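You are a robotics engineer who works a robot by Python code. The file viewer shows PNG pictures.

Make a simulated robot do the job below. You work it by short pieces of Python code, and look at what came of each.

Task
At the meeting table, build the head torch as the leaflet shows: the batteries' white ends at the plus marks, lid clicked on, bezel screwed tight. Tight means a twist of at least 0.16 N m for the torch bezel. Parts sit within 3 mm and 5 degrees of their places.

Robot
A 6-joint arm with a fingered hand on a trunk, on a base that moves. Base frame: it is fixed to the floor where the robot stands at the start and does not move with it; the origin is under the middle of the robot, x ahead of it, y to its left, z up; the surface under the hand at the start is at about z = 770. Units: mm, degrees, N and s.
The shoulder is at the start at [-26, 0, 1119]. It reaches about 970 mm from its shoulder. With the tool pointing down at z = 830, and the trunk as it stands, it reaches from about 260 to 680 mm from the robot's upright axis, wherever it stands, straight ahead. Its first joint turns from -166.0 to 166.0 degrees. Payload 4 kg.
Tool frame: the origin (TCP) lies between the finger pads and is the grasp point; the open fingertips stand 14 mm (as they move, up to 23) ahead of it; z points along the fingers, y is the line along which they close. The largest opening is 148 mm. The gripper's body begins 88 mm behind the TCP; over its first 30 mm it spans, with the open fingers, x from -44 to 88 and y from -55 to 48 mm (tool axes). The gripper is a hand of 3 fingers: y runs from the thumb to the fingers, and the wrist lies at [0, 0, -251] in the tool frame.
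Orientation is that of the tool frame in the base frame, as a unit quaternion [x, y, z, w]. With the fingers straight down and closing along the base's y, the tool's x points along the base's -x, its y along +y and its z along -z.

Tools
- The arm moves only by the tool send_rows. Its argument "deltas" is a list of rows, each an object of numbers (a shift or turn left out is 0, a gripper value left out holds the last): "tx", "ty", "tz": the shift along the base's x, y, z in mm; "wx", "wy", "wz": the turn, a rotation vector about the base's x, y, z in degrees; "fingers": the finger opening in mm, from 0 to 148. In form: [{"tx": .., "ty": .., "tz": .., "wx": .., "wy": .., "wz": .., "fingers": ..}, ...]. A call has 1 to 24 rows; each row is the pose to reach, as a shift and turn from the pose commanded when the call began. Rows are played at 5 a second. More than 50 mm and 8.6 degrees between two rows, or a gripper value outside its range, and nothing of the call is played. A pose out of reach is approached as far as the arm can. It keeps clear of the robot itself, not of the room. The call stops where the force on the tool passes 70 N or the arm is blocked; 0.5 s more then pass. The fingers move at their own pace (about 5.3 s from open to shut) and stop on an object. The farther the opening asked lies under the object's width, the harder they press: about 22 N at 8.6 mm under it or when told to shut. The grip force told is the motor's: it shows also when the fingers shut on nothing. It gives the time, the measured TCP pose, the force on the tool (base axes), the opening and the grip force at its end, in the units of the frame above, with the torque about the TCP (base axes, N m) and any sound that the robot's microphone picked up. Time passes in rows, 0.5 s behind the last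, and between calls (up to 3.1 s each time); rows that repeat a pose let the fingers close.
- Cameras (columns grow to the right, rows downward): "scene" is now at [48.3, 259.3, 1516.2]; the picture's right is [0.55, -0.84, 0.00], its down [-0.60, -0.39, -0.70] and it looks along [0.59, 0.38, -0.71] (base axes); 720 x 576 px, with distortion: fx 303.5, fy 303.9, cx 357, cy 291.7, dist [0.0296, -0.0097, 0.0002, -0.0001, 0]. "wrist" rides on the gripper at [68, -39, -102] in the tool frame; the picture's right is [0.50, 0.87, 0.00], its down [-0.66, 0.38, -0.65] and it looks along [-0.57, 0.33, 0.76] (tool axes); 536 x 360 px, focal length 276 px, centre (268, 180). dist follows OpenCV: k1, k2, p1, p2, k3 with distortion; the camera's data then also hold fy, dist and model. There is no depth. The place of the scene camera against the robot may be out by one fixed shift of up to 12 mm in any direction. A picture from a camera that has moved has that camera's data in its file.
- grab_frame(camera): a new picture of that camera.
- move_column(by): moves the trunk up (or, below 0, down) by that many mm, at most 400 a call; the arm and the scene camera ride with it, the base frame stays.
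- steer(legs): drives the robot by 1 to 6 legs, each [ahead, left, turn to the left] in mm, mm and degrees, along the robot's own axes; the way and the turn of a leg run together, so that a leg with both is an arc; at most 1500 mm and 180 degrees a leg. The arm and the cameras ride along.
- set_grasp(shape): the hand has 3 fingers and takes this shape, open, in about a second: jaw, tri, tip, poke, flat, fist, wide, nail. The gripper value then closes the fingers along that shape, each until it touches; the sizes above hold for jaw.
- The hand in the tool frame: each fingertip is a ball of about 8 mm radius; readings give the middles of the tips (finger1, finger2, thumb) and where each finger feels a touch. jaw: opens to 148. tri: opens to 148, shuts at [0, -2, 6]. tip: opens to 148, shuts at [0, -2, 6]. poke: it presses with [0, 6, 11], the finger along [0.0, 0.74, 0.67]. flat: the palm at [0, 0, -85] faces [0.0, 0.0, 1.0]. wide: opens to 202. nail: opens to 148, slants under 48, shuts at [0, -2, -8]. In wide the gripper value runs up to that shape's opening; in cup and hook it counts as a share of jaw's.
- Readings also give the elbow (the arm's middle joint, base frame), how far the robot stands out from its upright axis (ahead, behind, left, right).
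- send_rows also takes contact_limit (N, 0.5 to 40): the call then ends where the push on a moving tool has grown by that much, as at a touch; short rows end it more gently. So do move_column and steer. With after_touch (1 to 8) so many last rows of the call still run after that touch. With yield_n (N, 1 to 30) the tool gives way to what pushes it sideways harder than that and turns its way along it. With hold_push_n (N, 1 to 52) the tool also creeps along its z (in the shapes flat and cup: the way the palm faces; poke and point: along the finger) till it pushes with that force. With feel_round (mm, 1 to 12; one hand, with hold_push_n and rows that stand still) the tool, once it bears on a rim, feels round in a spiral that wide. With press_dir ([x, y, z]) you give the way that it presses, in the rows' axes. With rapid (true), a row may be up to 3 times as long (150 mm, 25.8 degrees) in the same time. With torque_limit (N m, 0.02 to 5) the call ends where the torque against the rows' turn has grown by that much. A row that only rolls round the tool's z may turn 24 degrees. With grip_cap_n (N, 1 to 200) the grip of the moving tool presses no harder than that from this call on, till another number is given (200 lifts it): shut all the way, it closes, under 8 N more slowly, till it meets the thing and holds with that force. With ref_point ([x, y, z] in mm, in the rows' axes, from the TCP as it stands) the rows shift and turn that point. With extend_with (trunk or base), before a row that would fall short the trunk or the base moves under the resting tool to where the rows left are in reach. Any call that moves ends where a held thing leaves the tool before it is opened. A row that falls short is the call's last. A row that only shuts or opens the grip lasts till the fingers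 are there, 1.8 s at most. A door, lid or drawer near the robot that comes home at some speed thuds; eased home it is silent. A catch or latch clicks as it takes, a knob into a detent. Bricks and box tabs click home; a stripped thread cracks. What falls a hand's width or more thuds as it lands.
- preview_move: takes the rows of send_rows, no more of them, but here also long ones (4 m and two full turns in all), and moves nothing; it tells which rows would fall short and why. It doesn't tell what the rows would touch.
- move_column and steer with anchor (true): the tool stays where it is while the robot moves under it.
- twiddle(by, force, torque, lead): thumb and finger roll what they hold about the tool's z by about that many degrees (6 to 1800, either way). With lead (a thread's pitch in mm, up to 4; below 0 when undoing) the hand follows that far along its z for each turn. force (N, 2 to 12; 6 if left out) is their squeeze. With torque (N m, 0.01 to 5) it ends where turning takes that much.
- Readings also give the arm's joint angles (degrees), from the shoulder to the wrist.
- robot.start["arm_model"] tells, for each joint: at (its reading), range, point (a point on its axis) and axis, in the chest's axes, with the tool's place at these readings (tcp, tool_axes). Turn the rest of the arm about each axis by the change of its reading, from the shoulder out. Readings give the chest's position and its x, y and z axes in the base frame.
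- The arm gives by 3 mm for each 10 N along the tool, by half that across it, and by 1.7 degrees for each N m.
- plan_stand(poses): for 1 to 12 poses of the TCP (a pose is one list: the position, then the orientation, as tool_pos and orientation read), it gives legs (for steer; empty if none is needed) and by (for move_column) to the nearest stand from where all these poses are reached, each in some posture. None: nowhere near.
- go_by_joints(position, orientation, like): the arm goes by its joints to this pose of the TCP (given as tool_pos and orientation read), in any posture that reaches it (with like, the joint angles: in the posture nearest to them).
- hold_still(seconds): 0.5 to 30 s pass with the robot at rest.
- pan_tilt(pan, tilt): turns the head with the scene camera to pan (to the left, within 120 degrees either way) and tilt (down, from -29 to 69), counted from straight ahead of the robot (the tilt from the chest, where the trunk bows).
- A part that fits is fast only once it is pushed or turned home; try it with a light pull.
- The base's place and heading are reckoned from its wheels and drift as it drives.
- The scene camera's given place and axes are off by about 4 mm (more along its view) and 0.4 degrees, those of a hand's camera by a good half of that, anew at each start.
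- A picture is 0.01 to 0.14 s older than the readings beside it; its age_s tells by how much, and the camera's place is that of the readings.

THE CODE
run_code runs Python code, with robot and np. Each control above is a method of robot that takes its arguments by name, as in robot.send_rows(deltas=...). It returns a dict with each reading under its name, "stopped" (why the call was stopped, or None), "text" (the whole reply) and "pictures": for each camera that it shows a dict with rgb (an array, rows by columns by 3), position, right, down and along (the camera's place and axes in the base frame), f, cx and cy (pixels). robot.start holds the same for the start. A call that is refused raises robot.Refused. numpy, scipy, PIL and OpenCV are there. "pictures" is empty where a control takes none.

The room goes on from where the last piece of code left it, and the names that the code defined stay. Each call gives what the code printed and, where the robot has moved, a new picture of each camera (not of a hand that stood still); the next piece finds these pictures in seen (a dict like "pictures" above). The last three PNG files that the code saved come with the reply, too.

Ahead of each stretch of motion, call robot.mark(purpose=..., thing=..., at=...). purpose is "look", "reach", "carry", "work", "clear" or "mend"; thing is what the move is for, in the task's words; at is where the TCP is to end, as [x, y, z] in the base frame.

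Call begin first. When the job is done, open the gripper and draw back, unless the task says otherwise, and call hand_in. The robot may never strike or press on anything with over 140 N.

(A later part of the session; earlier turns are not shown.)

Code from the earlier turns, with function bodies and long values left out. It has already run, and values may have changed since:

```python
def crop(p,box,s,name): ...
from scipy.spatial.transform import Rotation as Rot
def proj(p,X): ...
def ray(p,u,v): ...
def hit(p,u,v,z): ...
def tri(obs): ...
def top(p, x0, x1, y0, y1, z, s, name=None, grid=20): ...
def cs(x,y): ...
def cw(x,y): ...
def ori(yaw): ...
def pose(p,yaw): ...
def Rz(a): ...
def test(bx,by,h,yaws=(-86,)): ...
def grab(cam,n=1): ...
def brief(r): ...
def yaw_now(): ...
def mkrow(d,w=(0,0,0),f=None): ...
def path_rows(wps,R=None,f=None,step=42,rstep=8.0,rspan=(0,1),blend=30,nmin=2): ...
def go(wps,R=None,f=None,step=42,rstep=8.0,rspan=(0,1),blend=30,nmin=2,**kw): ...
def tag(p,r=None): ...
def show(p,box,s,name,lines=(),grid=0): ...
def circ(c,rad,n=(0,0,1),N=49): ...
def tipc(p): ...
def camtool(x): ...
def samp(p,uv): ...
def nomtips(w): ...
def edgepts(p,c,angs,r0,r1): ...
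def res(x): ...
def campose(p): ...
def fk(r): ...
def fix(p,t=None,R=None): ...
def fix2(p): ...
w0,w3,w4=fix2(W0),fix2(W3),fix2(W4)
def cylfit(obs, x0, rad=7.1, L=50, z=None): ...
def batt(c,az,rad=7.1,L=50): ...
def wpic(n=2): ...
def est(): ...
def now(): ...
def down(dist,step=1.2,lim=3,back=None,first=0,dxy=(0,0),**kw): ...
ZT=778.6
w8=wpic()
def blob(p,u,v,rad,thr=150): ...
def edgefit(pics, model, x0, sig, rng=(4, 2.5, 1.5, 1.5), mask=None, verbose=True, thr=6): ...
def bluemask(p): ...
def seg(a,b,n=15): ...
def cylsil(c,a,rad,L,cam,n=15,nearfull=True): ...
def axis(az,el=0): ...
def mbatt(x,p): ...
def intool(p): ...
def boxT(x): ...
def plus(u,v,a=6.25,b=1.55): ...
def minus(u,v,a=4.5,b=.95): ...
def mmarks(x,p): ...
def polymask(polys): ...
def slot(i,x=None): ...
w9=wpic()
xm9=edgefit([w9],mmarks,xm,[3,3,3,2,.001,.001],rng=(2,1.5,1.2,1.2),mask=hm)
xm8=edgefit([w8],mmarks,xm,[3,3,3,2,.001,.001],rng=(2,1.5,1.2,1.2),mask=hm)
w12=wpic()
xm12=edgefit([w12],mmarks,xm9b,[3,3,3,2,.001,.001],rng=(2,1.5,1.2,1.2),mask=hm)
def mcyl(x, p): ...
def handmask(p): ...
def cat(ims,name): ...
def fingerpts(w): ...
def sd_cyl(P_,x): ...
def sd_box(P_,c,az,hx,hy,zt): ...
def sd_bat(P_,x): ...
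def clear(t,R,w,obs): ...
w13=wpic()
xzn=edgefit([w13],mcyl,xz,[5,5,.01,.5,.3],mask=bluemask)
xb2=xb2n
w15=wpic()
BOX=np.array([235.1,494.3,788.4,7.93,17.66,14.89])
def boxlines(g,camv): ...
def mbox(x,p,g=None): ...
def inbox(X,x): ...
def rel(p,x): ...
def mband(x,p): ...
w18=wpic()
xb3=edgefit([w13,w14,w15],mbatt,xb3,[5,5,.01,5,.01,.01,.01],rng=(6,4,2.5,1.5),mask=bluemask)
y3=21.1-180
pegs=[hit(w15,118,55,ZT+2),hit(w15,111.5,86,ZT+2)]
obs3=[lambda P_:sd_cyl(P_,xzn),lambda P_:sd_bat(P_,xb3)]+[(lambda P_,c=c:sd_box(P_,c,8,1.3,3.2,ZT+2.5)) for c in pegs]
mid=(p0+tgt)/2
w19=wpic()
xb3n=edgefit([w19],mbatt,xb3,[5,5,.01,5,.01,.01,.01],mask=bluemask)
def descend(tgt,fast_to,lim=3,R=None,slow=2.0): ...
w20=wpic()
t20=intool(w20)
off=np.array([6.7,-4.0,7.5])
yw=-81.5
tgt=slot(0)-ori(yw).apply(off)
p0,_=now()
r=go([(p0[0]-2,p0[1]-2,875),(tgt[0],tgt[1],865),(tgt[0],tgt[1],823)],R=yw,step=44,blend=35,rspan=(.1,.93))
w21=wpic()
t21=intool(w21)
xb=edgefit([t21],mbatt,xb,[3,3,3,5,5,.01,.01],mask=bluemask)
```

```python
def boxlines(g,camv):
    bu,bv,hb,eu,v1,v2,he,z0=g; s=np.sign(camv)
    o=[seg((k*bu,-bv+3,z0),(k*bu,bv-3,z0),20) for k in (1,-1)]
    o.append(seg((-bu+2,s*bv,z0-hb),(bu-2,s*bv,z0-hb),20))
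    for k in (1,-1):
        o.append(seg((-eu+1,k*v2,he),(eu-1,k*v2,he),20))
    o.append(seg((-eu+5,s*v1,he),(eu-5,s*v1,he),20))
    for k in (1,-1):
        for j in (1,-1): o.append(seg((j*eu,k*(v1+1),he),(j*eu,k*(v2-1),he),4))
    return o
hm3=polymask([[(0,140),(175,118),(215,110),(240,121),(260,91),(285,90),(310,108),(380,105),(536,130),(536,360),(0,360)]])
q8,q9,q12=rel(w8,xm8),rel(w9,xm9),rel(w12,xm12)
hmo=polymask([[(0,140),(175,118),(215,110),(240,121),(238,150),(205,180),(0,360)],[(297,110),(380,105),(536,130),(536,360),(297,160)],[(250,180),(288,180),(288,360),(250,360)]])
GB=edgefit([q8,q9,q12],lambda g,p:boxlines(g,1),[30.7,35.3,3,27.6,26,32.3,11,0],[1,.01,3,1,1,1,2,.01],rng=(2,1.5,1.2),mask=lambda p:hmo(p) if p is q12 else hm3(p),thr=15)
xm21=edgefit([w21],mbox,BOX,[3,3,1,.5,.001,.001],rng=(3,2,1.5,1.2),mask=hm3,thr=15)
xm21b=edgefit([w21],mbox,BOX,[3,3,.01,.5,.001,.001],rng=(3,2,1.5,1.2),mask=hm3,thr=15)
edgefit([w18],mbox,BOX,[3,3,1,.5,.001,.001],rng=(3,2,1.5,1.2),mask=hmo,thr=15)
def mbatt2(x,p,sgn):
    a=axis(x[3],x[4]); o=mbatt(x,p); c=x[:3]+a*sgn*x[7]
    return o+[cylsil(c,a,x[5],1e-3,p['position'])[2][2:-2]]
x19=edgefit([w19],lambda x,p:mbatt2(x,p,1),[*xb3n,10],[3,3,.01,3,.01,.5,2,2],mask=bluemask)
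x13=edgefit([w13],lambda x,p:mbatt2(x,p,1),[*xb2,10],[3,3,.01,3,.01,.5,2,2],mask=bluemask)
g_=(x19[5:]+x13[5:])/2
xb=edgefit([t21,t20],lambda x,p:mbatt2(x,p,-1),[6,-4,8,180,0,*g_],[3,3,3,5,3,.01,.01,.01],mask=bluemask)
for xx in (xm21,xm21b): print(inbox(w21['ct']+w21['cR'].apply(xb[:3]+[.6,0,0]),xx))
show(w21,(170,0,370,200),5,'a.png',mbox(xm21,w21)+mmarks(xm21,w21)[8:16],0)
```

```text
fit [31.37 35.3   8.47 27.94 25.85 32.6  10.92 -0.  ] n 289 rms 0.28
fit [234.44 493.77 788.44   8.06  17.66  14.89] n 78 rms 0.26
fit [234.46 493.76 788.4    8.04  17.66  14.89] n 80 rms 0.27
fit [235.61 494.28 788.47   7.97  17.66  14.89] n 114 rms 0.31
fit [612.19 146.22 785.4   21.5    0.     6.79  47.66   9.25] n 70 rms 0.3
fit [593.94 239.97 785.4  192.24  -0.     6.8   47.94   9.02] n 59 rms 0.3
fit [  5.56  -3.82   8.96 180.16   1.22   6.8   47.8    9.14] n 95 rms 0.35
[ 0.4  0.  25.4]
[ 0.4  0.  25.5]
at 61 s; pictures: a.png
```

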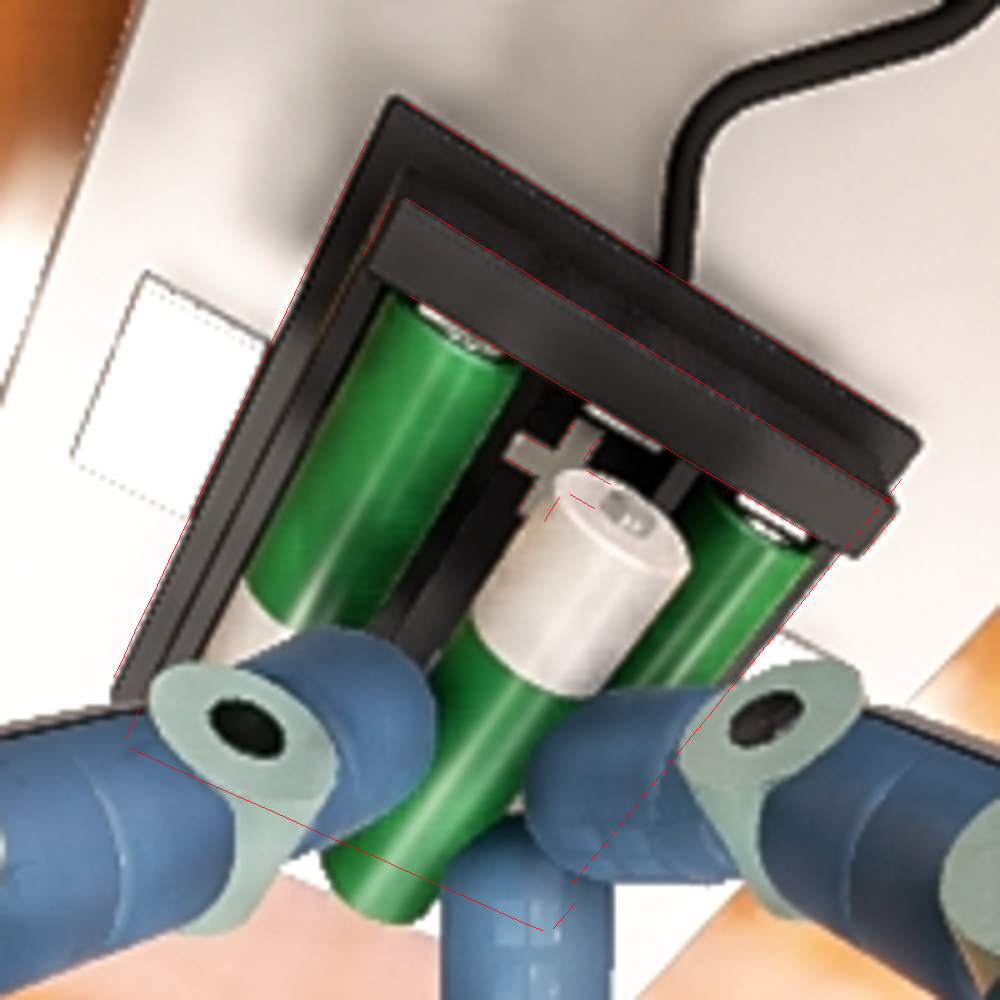

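```python
r=down(11,step=1.2,lim=2.5,dxy=(-0.4,-0.05))
w22=wpic()
xm22=edgefit([w22],mbox,xm21,[3,3,1,.5,.001,.001],rng=(3,2,1.5,1.2),mask=hm3,thr=15)
xb=edgefit([intool(w22)],lambda x,p:mbatt2(x,p,-1),xb,[3,3,3,5,3,.01,.01,.01],mask=bluemask)
print(inbox(w22['ct']+w22['cR'].apply(xb[:3]+[.6,0,0]),xm22))
show(w22,(170,0,370,200),5,'a.png',(),0)
```

```text
t 63.5 pos [238.1, 489.5, 814.3] yaw/tilt [-81.6   0.   -0. ] F [0.8, -0.6, 1.5] T [-0.01, 0.01, -0.04] w 18.3 gf 5.4 stop None
    fingertips: [[8.6, 9.7, 2.4], [-7.5, 8.5, 2.8], [0.2, -14.7, 5.6]]
    touch: [[8.2, 2.8, 9.7], [-7.2, 2.8, 8.6], [0.5, -10.5, 10.0]]
    joint angles: [-34.1, 32.9, 0.0, 123.5, -14.7, 17.6, 58.9]
    joints allow a turn about the tool's z of: [110.0, -230.0]
    chest position: [-28.5, 151.8, 1123.0]
fit [233.39 494.42 789.16   8.    17.66  14.89] n 67 rms 0.21
fit [  5.95  -3.77   8.97 180.23   0.46   6.8   47.8    9.14] n 43 rms 0.37
[ 0.1  0.9 15. ]
at 63 s; pictures: scene, wrist, a.png
```

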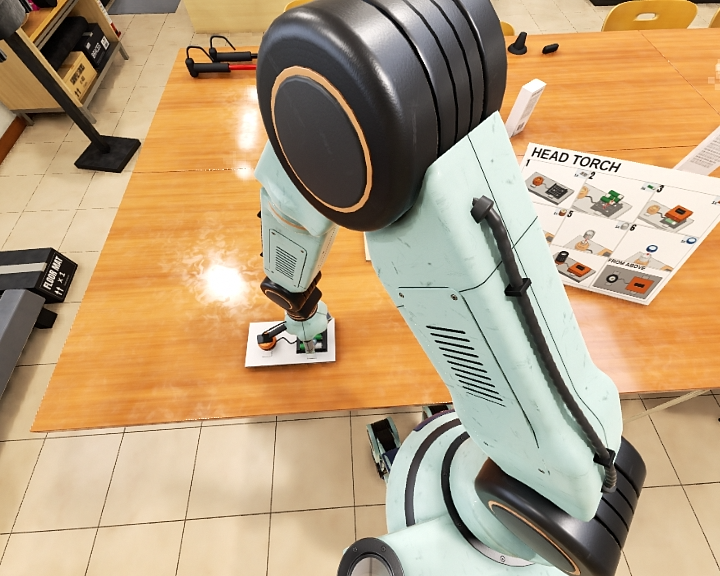

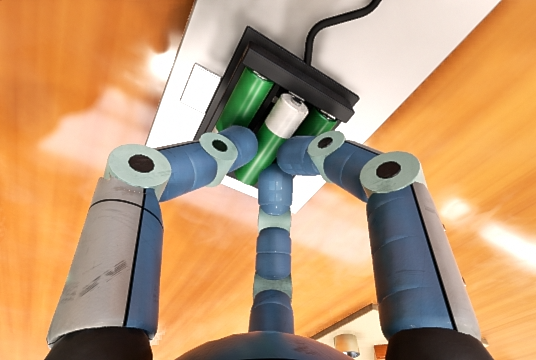

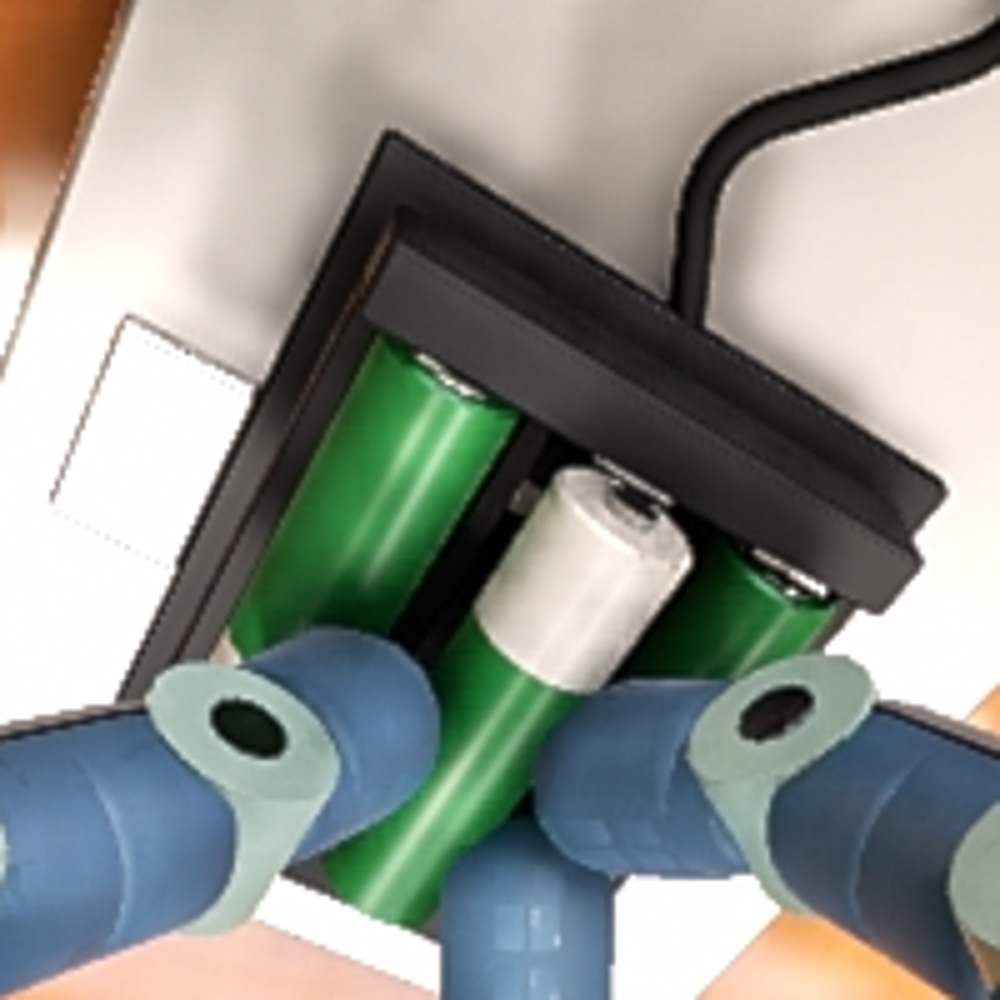

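```python
robot.mark(purpose="clear",thing="third battery",at=[238.5,488.5,840])
a,b=0.1,-0.7
r=brief(robot.send_rows(deltas=[mkrow((a,b,0.3)),mkrow((a,b,0.8),f=22),mkrow((a,b,1.5),f=27),mkrow((a,b,2.5),f=32),mkrow((a,b,4),f=34),mkrow((a,b,11),f=34),mkrow((a,b,26),f=34)]))
w23=wpic()
xm23=edgefit([w23],mbox,BOX,[3,3,1,.5,.001,.001],rng=(3,2,1.5,1.2),mask=hmo,thr=15)
L=[]
for i in (1,0,-1): L+=mbatt(np.array([*(slot(i,xm23)+[0,0,6.8]),-82.1,0,6.8,47.6]),w23)
show(w23,(170,0,370,200),5,'a.png',L,0)
show(w13,(250,140,390,250),8,'b.png',(),10)
show(w4,(436,0,536,120),7,'c.png',(),10)
```

```text
t 65.6 pos [237.7, 488.6, 838.8] yaw/tilt [-81.6   0.   -0. ] F [0.3, -0.1, -0.4] T [-0.01, 0.02, 0.0] w 33.7 gf 0.1 stop None
    fingertips: [[22.2, 13.4, 6.4], [-21.6, 12.8, 6.3], [0.1, -25.4, 5.7]]
    joint angles: [-34.3, 29.0, 0.0, 124.2, -12.7, 20.6, 57.0]
    joints allow a turn about the tool's z of: [110.0, -230.0]
    chest position: [-28.7, 151.7, 1122.9]
fit [234.22 494.31 788.52   8.11  17.66  14.89] n 105 rms 0.28
at 66 s; pictures: scene, wrist, a.png, b.png, c.png
```

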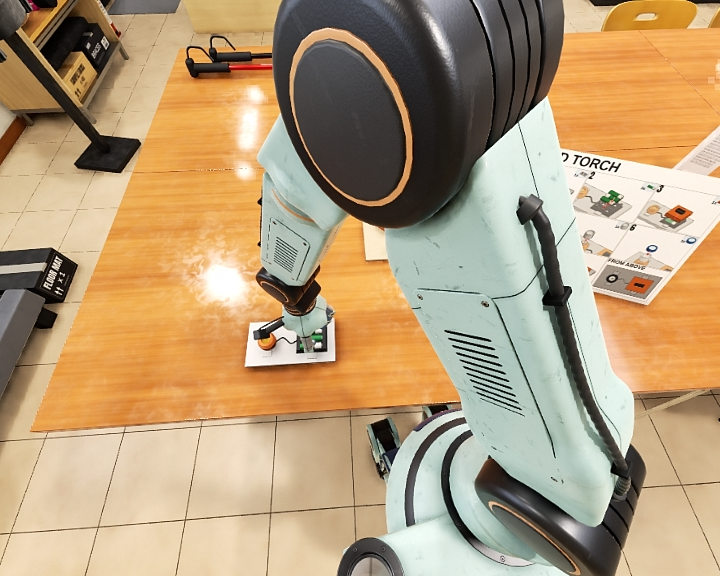

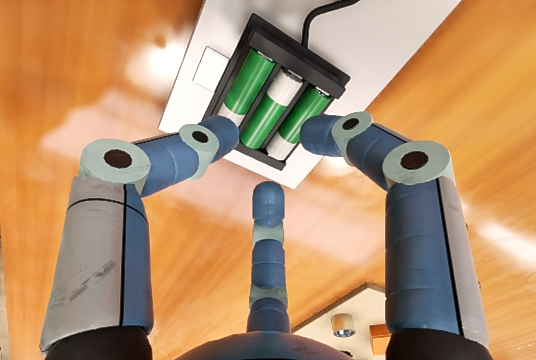

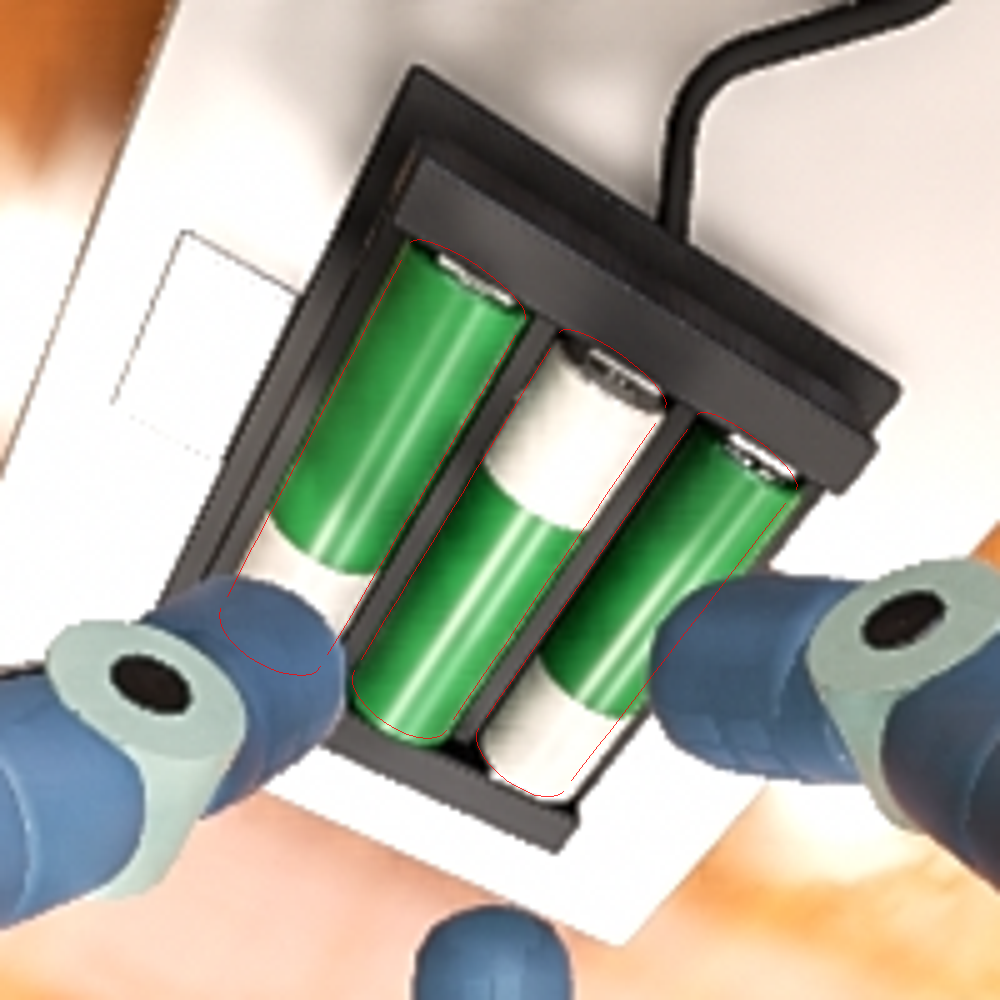

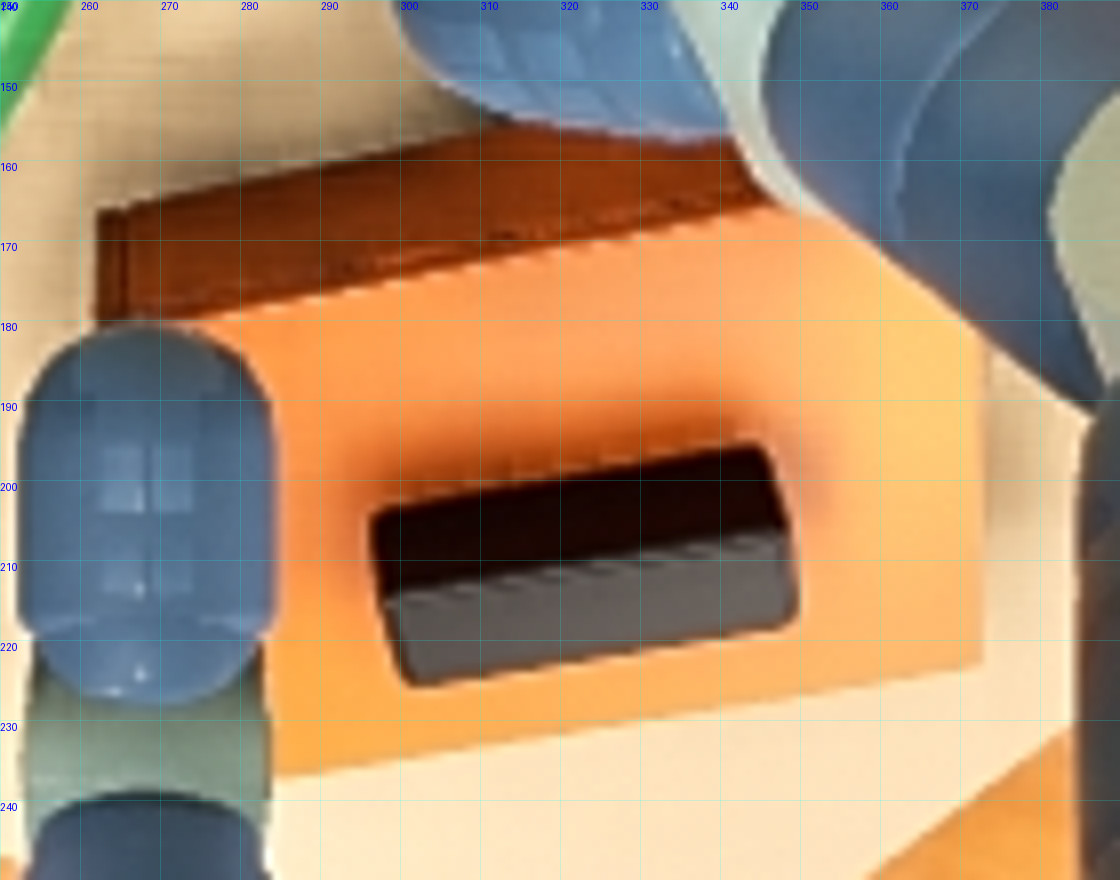

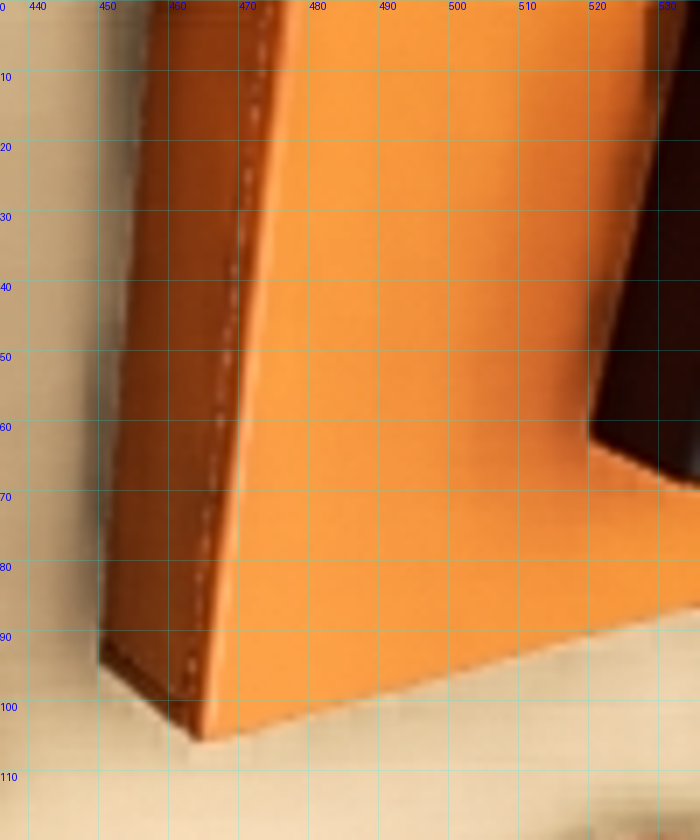

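```python
def cuboid(hx,hy,z0,z1,cam,n=14,e=1.5):
    o=[]
    for k in (1,-1):
        o.append(seg((-hx+e,k*hy,z1),(hx-e,k*hy,z1),n)); o.append(seg((k*hx,-hy+e,z1),(k*hx,hy-e,z1),n))
    sx,sy=np.sign(cam[:2])
    if abs(cam[1])>cam[3]: o.append(seg((-hx+e,sy*hy,z0),(hx-e,sy*hy,z0),n))
    if abs(cam[0])>cam[2]: o.append(seg((sx*hx,-hy+e,z0),(sx*hx,hy-e,z0),n))
    return o
def mklid(xref):
    def m(x,p): # x,y,zb,az,hx,hy,h,gx,gy,gh,tiltx,tilty
        c=Rz(-xref[3]).apply(p['position']-np.array(xref[:3])); R=Rz(x[3])*Rot.from_rotvec([x[10],x[11],0],degrees=True)
        L=cuboid(x[4],x[5],0,x[6],[c[0],c[1],xref[4],xref[5]],18)+cuboid(x[7],x[8],x[6],x[6]+x[9],[c[0],c[1],xref[7],xref[8]],7)
        return [R.apply(l)+x[:3] for l in L]
    return m
def lidmask(p):
    if p is w13: return polymask([[(245,175),(288,175),(288,360),(245,360)],[(295,110),(380,105),(536,140),(536,360),(380,360),(380,195),(340,168),(297,155)]])(p)
    if p is w15: return polymask([[(250,140),(295,140),(295,360),(250,360)],[(270,130),(420,140),(480,360),(375,360),(345,212),(312,185),(270,180)]])(p)
    return bluemask(p)
x0=[613,315,ZT,-37.3,37,33,17,17,6,10,0,0]
xlid=edgefit([w13,w4,w15],mklid(x0),x0,[4,4,.01,3,4,4,4,4,3,4,.001,.001],rng=(8,5,3,2,1.5),mask=lidmask,thr=15)
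cat([show(w13,(240,140,390,250),4,None,mklid(x0)(xlid,w13)),show(w15,(260,160,390,280),4,None,mklid(x0)(xlid,w15))],'a.png')
```

```text
fit [611.99 312.86 778.6  -37.52  36.15  30.9   18.04  17.27   5.34  11.75
   0.    -0.  ] n 147 rms 0.41
at 66 s; pictures: a.png
```

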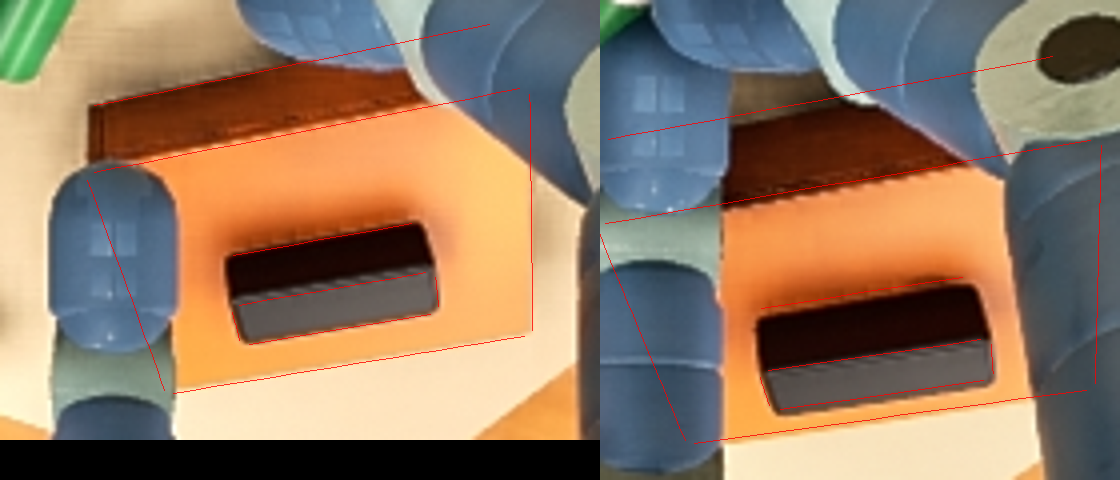

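```python
yl=-37.5
tgt=np.array([612.3,313.3,811.5])+ori(yl).apply([0,4,0])
robot.mark(purpose="reach",thing="lid",at=[float(a) for a in tgt])
p0,_=now()
r=go([(p0[0]+15,p0[1]-8,862),(tgt[0],tgt[1],868),(tgt[0],tgt[1],836)],R=yl,f=34,step=46,blend=40,rspan=(0,.92))
w24=wpic()
x0=xlid.copy()
xl24=edgefit([w24],mklid(x0),x0,[4,4,.01,3,2,2,2,2,2,2,.001,.001],rng=(6,4,3,2,1.5),mask=hmo,thr=15)
show(w24,(150,20,380,220),5,'a.png',mklid(x0)(xl24,w24)); print(w24['ct'])
```

```text
t 68.8 pos [615.5, 316.5, 836.8] yaw/tilt [-37.6  -0.1  -0.3] F [0.3, -0.3, 0.6] T [0.01, 0.02, 0.01] w 33.8 gf 0.1 stop None
    fingertips: [[22.2, 13.4, 6.4], [-21.6, 12.8, 6.3], [0.1, -25.4, 5.7]]
    joint angles: [5.3, 51.5, 0.0, 69.7, 0.6, 50.8, -38.5]
    joints allow a turn about the tool's z of: [210.0, -130.0]
    chest position: [-28.6, 151.9, 1123.0]
fit [612.76 316.71 778.6  -36.45  35.59  31.15  18.65  16.99   6.22  11.65
  -0.    -0.  ] n 119 rms 0.32
[615.12438728 316.36846491 835.58259069]
at 69 s; pictures: scene, wrist, a.png
```

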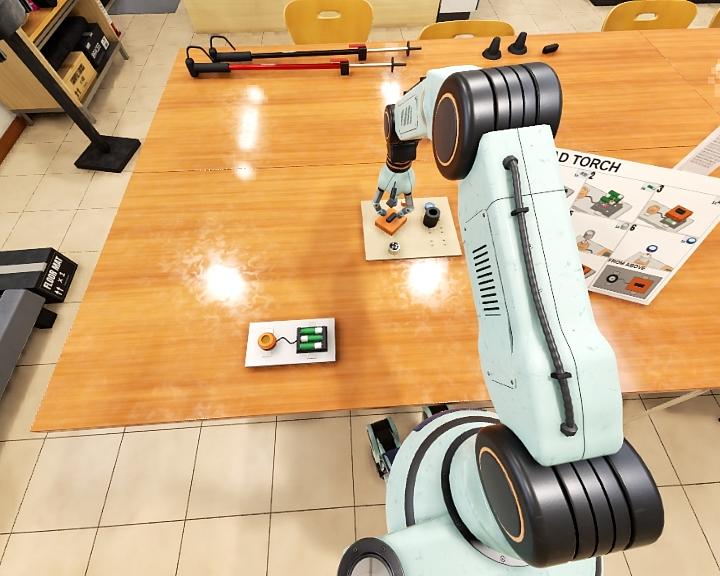

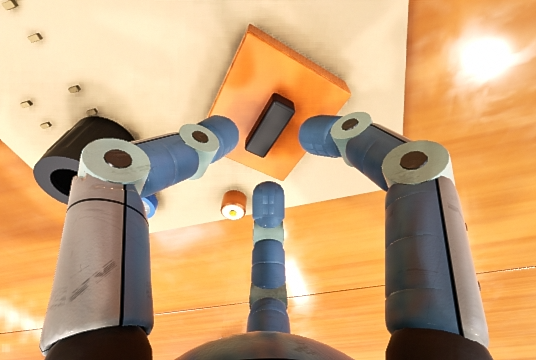

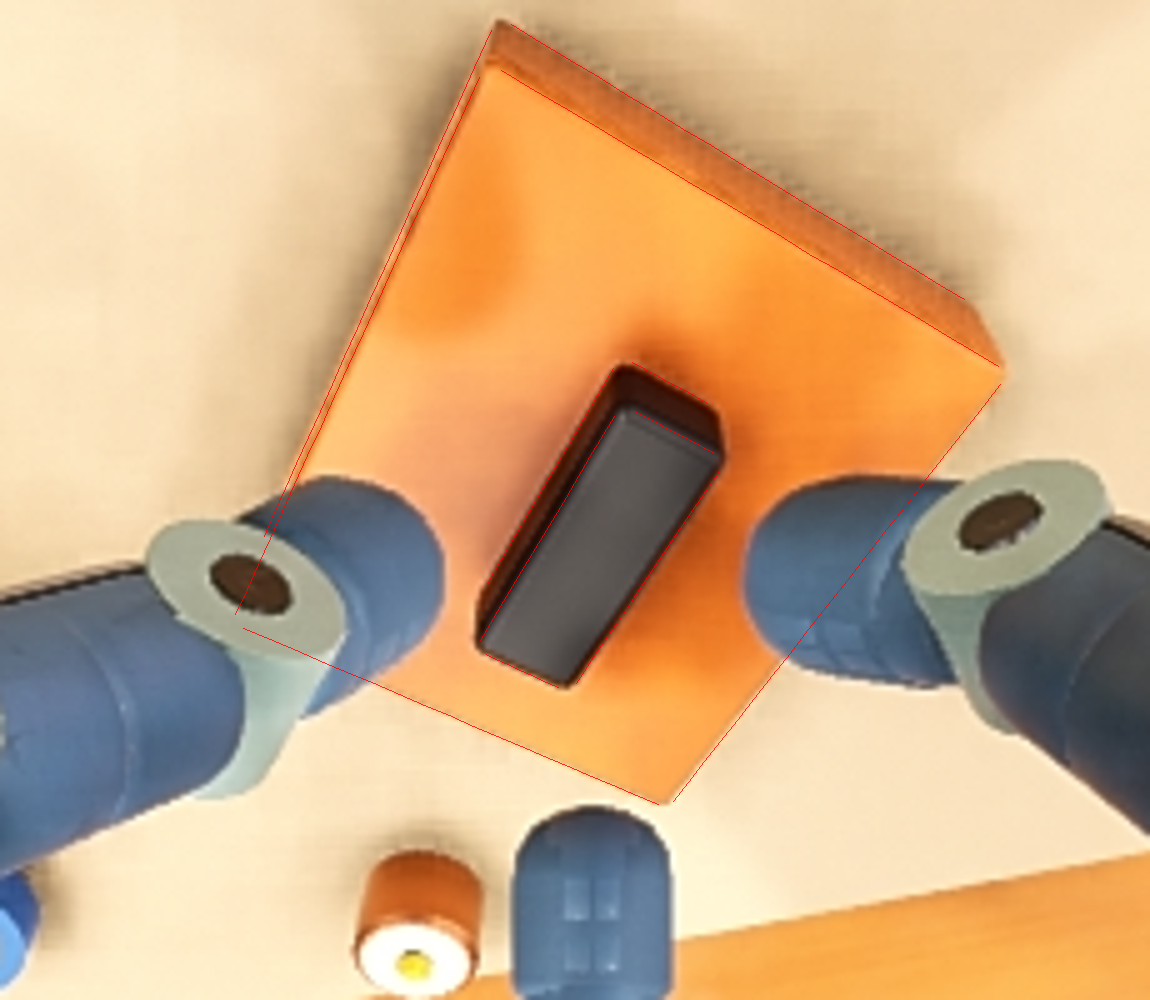

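```python
yl=-36.5
tgt=np.array([612.8,316.7,812.4])+ori(yl).apply([0,4.3,0])
p0,Rn=now(); d=tgt-p0; w=(ori(yl)*Rn.inv()).as_rotvec(degrees=True)*[0,0,1]
rows=[mkrow((d[0]*a,d[1]*a,d[2]*b),w*a) for a,b in ((.6,.12),(1,.33),(1,.54),(1,.72),(1,.85),(1,.94),(1,1))]
r=brief(robot.send_rows(deltas=rows,contact_limit=3))
if r['stopped'] is None:
    r=brief(robot.send_rows(deltas=[mkrow((0,0,0),f=8),mkrow((0,0,0),f=8)],grip_cap_n=12))
w25=wpic(); print(w25['ct'])
hmg=polymask([[(0,140),(195,122),(225,116),(250,122),(258,150),(235,175),(205,195),(0,360)],[(270,135),(340,125),(536,130),(536,360),(250,360),(252,170),(266,160)]])
x0=xl24.copy()
xl25=edgefit([w25],mklid(x0),x0,[4,4,2,3,.01,.01,.01,.01,.01,.01,3,3],rng=(8,5,3,2,1.5),mask=hmg,thr=15)
show(w25,(150,30,380,240),5,'a.png',mklid(x0)(xl25,w25))
```

```text
t 70.7 pos [615.5, 319.9, 813.7] yaw/tilt [-36.5  -0.1   0.2] F [0.0, -0.2, 0.3] T [-0.02, 0.02, 0.03] w 33.8 gf 0.0 stop None
    fingertips: [[22.2, 13.4, 6.4], [-21.6, 12.8, 6.3], [0.1, -25.4, 5.7]]
    joint angles: [5.1, 54.1, 0.0, 68.7, 1.2, 49.1, -39.9]
    joints allow a turn about the tool's z of: [210.0, -130.0]
    chest position: [-28.6, 151.8, 1123.0]
t 71.7 pos [615.5, 319.8, 814.1] yaw/tilt [-36.5  -0.1   0.2] F [-0.5, 1.1, -0.3] T [-0.01, -0.01, -0.01] w 20.5 gf 11.5 stop None
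    mean force: [-0.08, 0.03, 0.19]
    fingertips: [[7.9, 8.4, 1.3], [-6.8, 7.9, 1.7], [0.3, -16.8, 5.8]]
    touch: [[6.8, 3.5, 5.0], [-7.2, 2.9, 5.4], [-0.6, -11.9, 5.0]]
    joint angles: [5.1, 54.0, 0.0, 68.8, 1.2, 49.1, -39.9]
    joints allow a turn about the tool's z of: [210.0, -130.0]
    chest position: [-28.6, 151.8, 1123.0]
[615.53598635 320.63456742 812.75080057]
fit [ 6.1407e+02  3.1873e+02  7.8116e+02 -3.6820e+01  3.5590e+01  3.1150e+01
  1.8650e+01  1.6990e+01  6.2200e+00  1.1650e+01  3.8300e+00 -1.4000e-01] n 86 rms 0.3
at 72 s; pictures: scene, wrist, a.png
```

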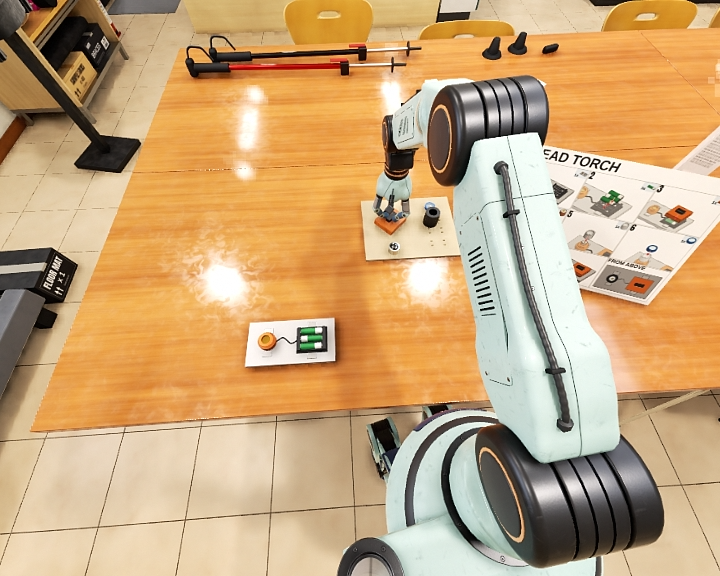

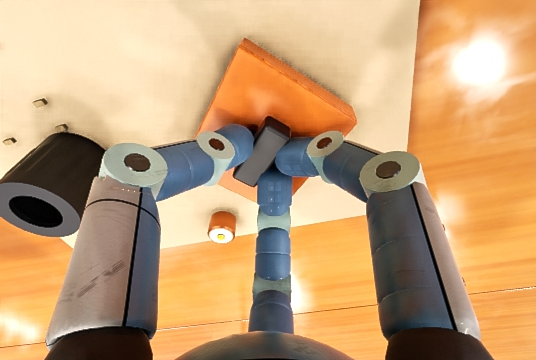

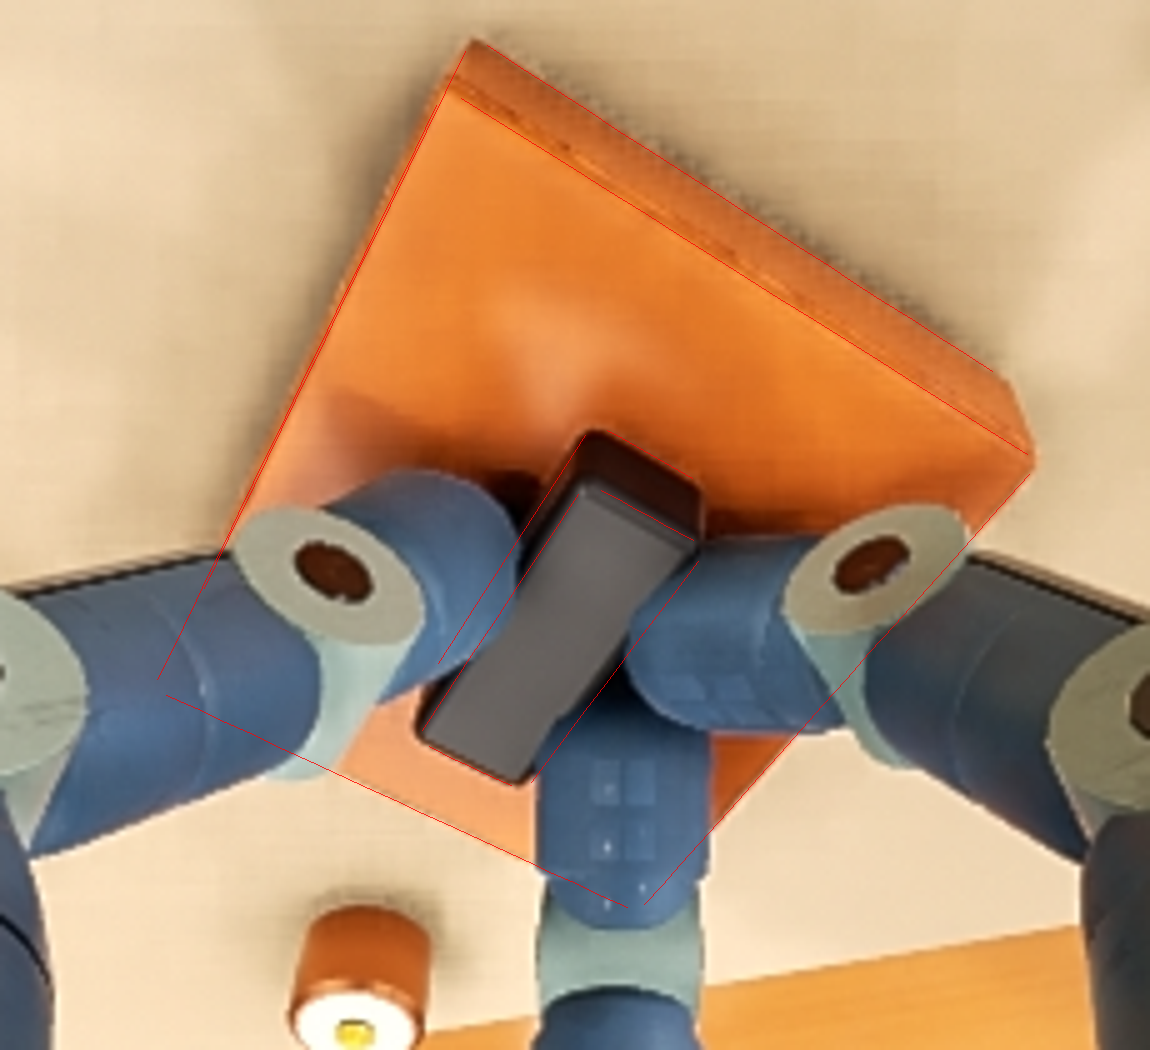

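```python
np.set_printoptions(suppress=True,precision=2)
def lidR(x): return Rz(x[3])*Rot.from_rotvec([x[10],x[11],0],degrees=True)
Rtl=w25['cR'].inv()*lidR(xl25); ttl=w25['cR'].inv().apply(xl25[:3]-w25['ct']); print(ttl)
BOX=np.array([234.7,494.2,788.5,8.0,17.66,14.89])
Rt=Rz(-82)*Rtl.inv(); tgt=np.array([BOX[0],BOX[1],815])-Rt.apply(ttl); print(tgt)
robot.mark(purpose="carry",thing="lid",at=[float(tgt[0]),float(tgt[1]),818])
p0,_=now()
r=go([(p0[0],p0[1],885),(tgt[0],tgt[1],885),tgt],R=Rt,step=44,blend=40,rspan=(.1,.93))
w26=wpic()
Rl=w26['cR']*Rtl; e=Rl.as_euler('ZYX',degrees=True)
x0=np.r_[w26['ct']+w26['cR'].apply(ttl),e[0],xl25[4:10],e[2],e[1]]; print(x0)
xl26=edgefit([w26],mklid(x0),x0,[4,4,2,3,.01,.01,.01,.01,.01,.01,3,3],rng=(3,2,1.5),mask=hmg,thr=15)
show(w26,(150,0,380,240),4.5,'a.png',mklid(x0)(xl26,w26)+mbox(BOX,w26))
s26=grab('scene',2); show(s26,(240,280,350,380),9,'b.png')
```

```text
[-0.02 -2.53 31.58]
[239.18 494.72 846.36]
t 75.4 pos [239.1, 494.7, 847.2] yaw/tilt [-81.4   3.7  -0.4] F [-1.0, 0.0, -0.4] T [-0.01, -0.02, 0.01] w 19.7 gf 12.6 stop None
    fingertips: [[6.6, 8.3, 2.6], [-6.4, 8.7, 3.4], [0.3, -16.8, 5.8]]
    touch: [[6.9, 2.9, 3.8], [-6.5, 2.6, 4.9], [-0.1, -11.8, 4.4]]
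    joint angles: [-33.3, 29.1, 0.0, 121.1, -4.1, 25.8, 47.7]
    joints allow a turn about the tool's z of: [120.0, -220.0]
    chest position: [-28.6, 151.8, 1123.0]
[234.79 493.69 814.67 -81.89  35.59  31.15  18.65  16.99   6.22  11.65
  -0.11  -0.23]
fit [234.12 493.92 814.75 -81.82  35.59  31.15  18.65  16.99   6.22  11.65
  -0.8   -0.36] n 73 rms 0.39
at 75 s; pictures: scene, wrist, a.png, b.png
```

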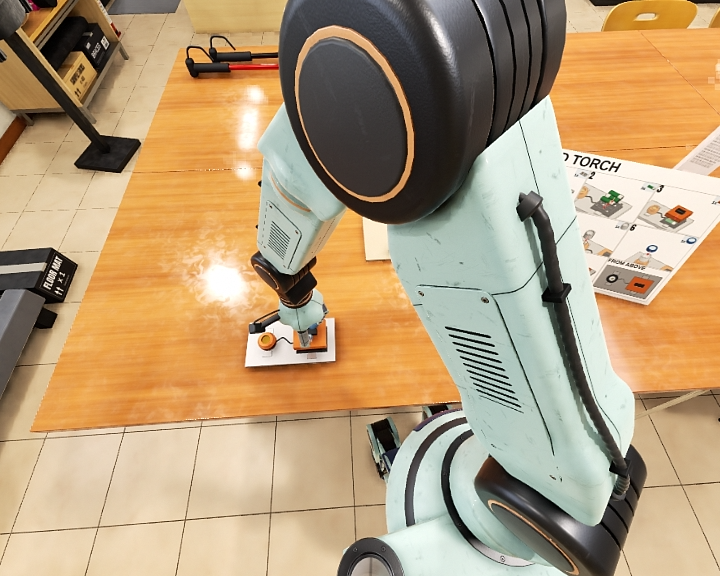

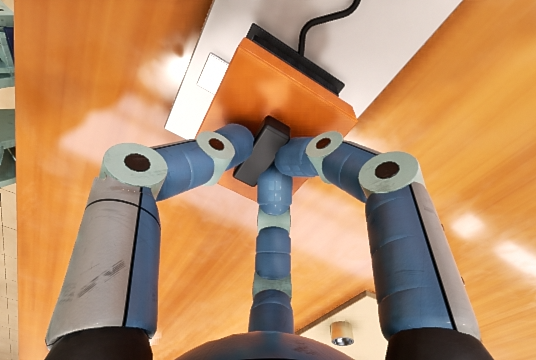

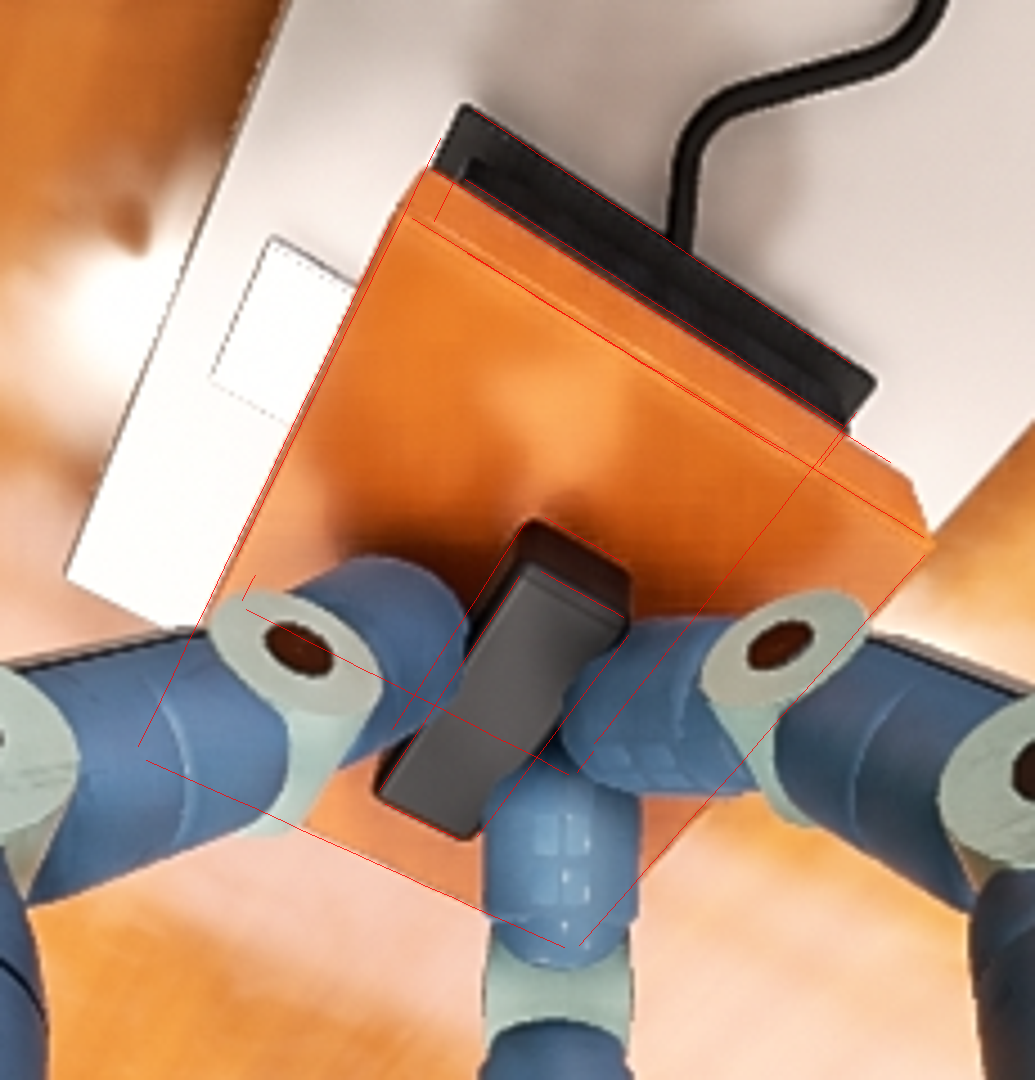

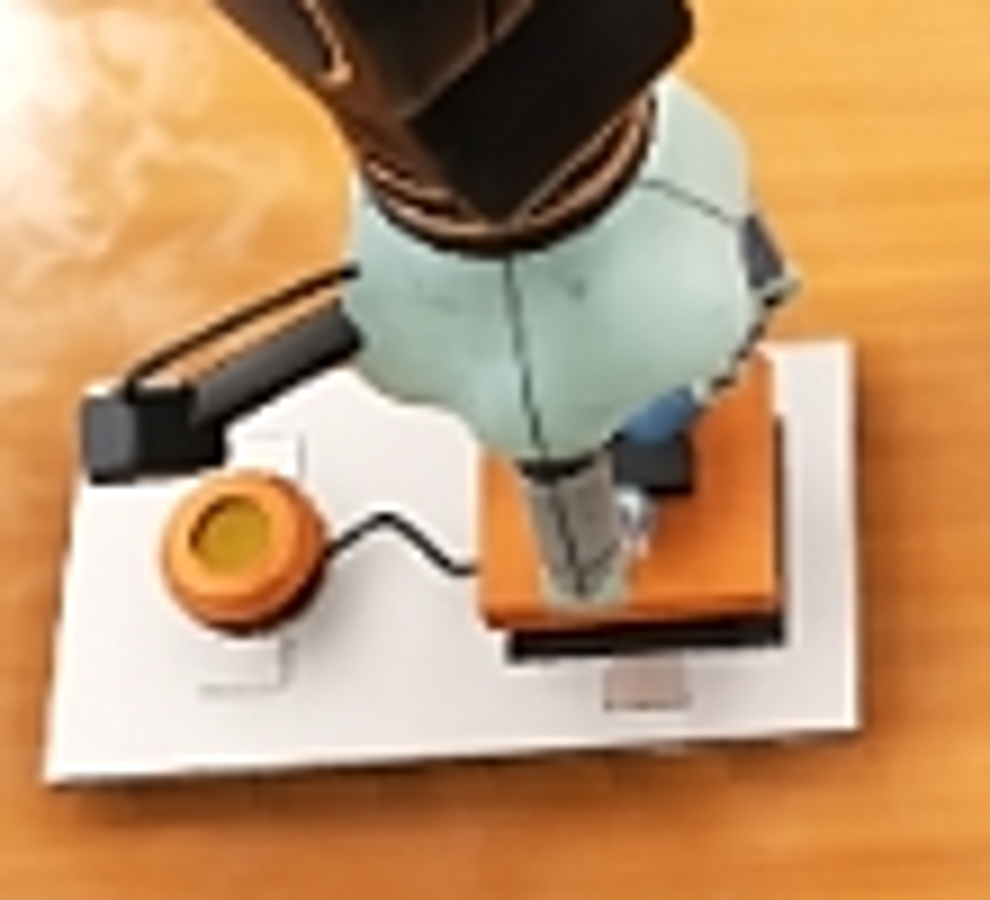

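```python
print([inbox(hit(w26,*uv,814.7),BOX) for uv in ((245.1,37.3),(352.7,106.9))],[inbox(hit(w26,*uv,780),BOX) for uv in ((253.6,22.7),(344.9,84.4))])
print([inbox(hit(w23,*uv,xm23[2]-8.5),xm23) for uv in ((253.4,12.6),(350.4,77.6))])
r=brief(robot.send_rows(deltas=[mkrow((0.4,0.2,-z)) for z in (3,7,10.5,12.5)],contact_limit=3))
w27=wpic(); print(w27['ct'])
show(w27,(220,20,370,140),8,'a.png',(),10)
```

```text
[array([-31. ,  35.2,  26.2]), array([32.2, 35.2, 26.2])] [array([-30.7,  35.6,  -8.5]), array([34. , 35.4, -8.5])]
[array([-30.6,  35.5,  -8.5]), array([34.5, 35.1, -8.5])]
t 76.6 pos [241.2, 495.3, 833.9] yaw/tilt [-81.4   3.6  -0.4] F [-0.4, 0.0, -0.5] T [0.02, 0.0, 0.02] w 19.7 gf 11.9 stop None
    fingertips: [[6.6, 8.3, 2.6], [-6.4, 8.7, 3.4], [0.3, -16.8, 5.8]]
    touch: [[6.0, 2.8, 4.0], [-7.7, 3.4, 4.8], [-0.5, -11.7, 5.6]]
    joint angles: [-33.1, 31.0, 0.0, 120.8, -4.2, 24.2, 47.6]
    joints allow a turn about the tool's z of: [120.0, -220.0]
    chest position: [-28.6, 151.9, 1123.0]
[240.85 495.   833.06]
at 77 s; pictures: scene, wrist, a.png
```

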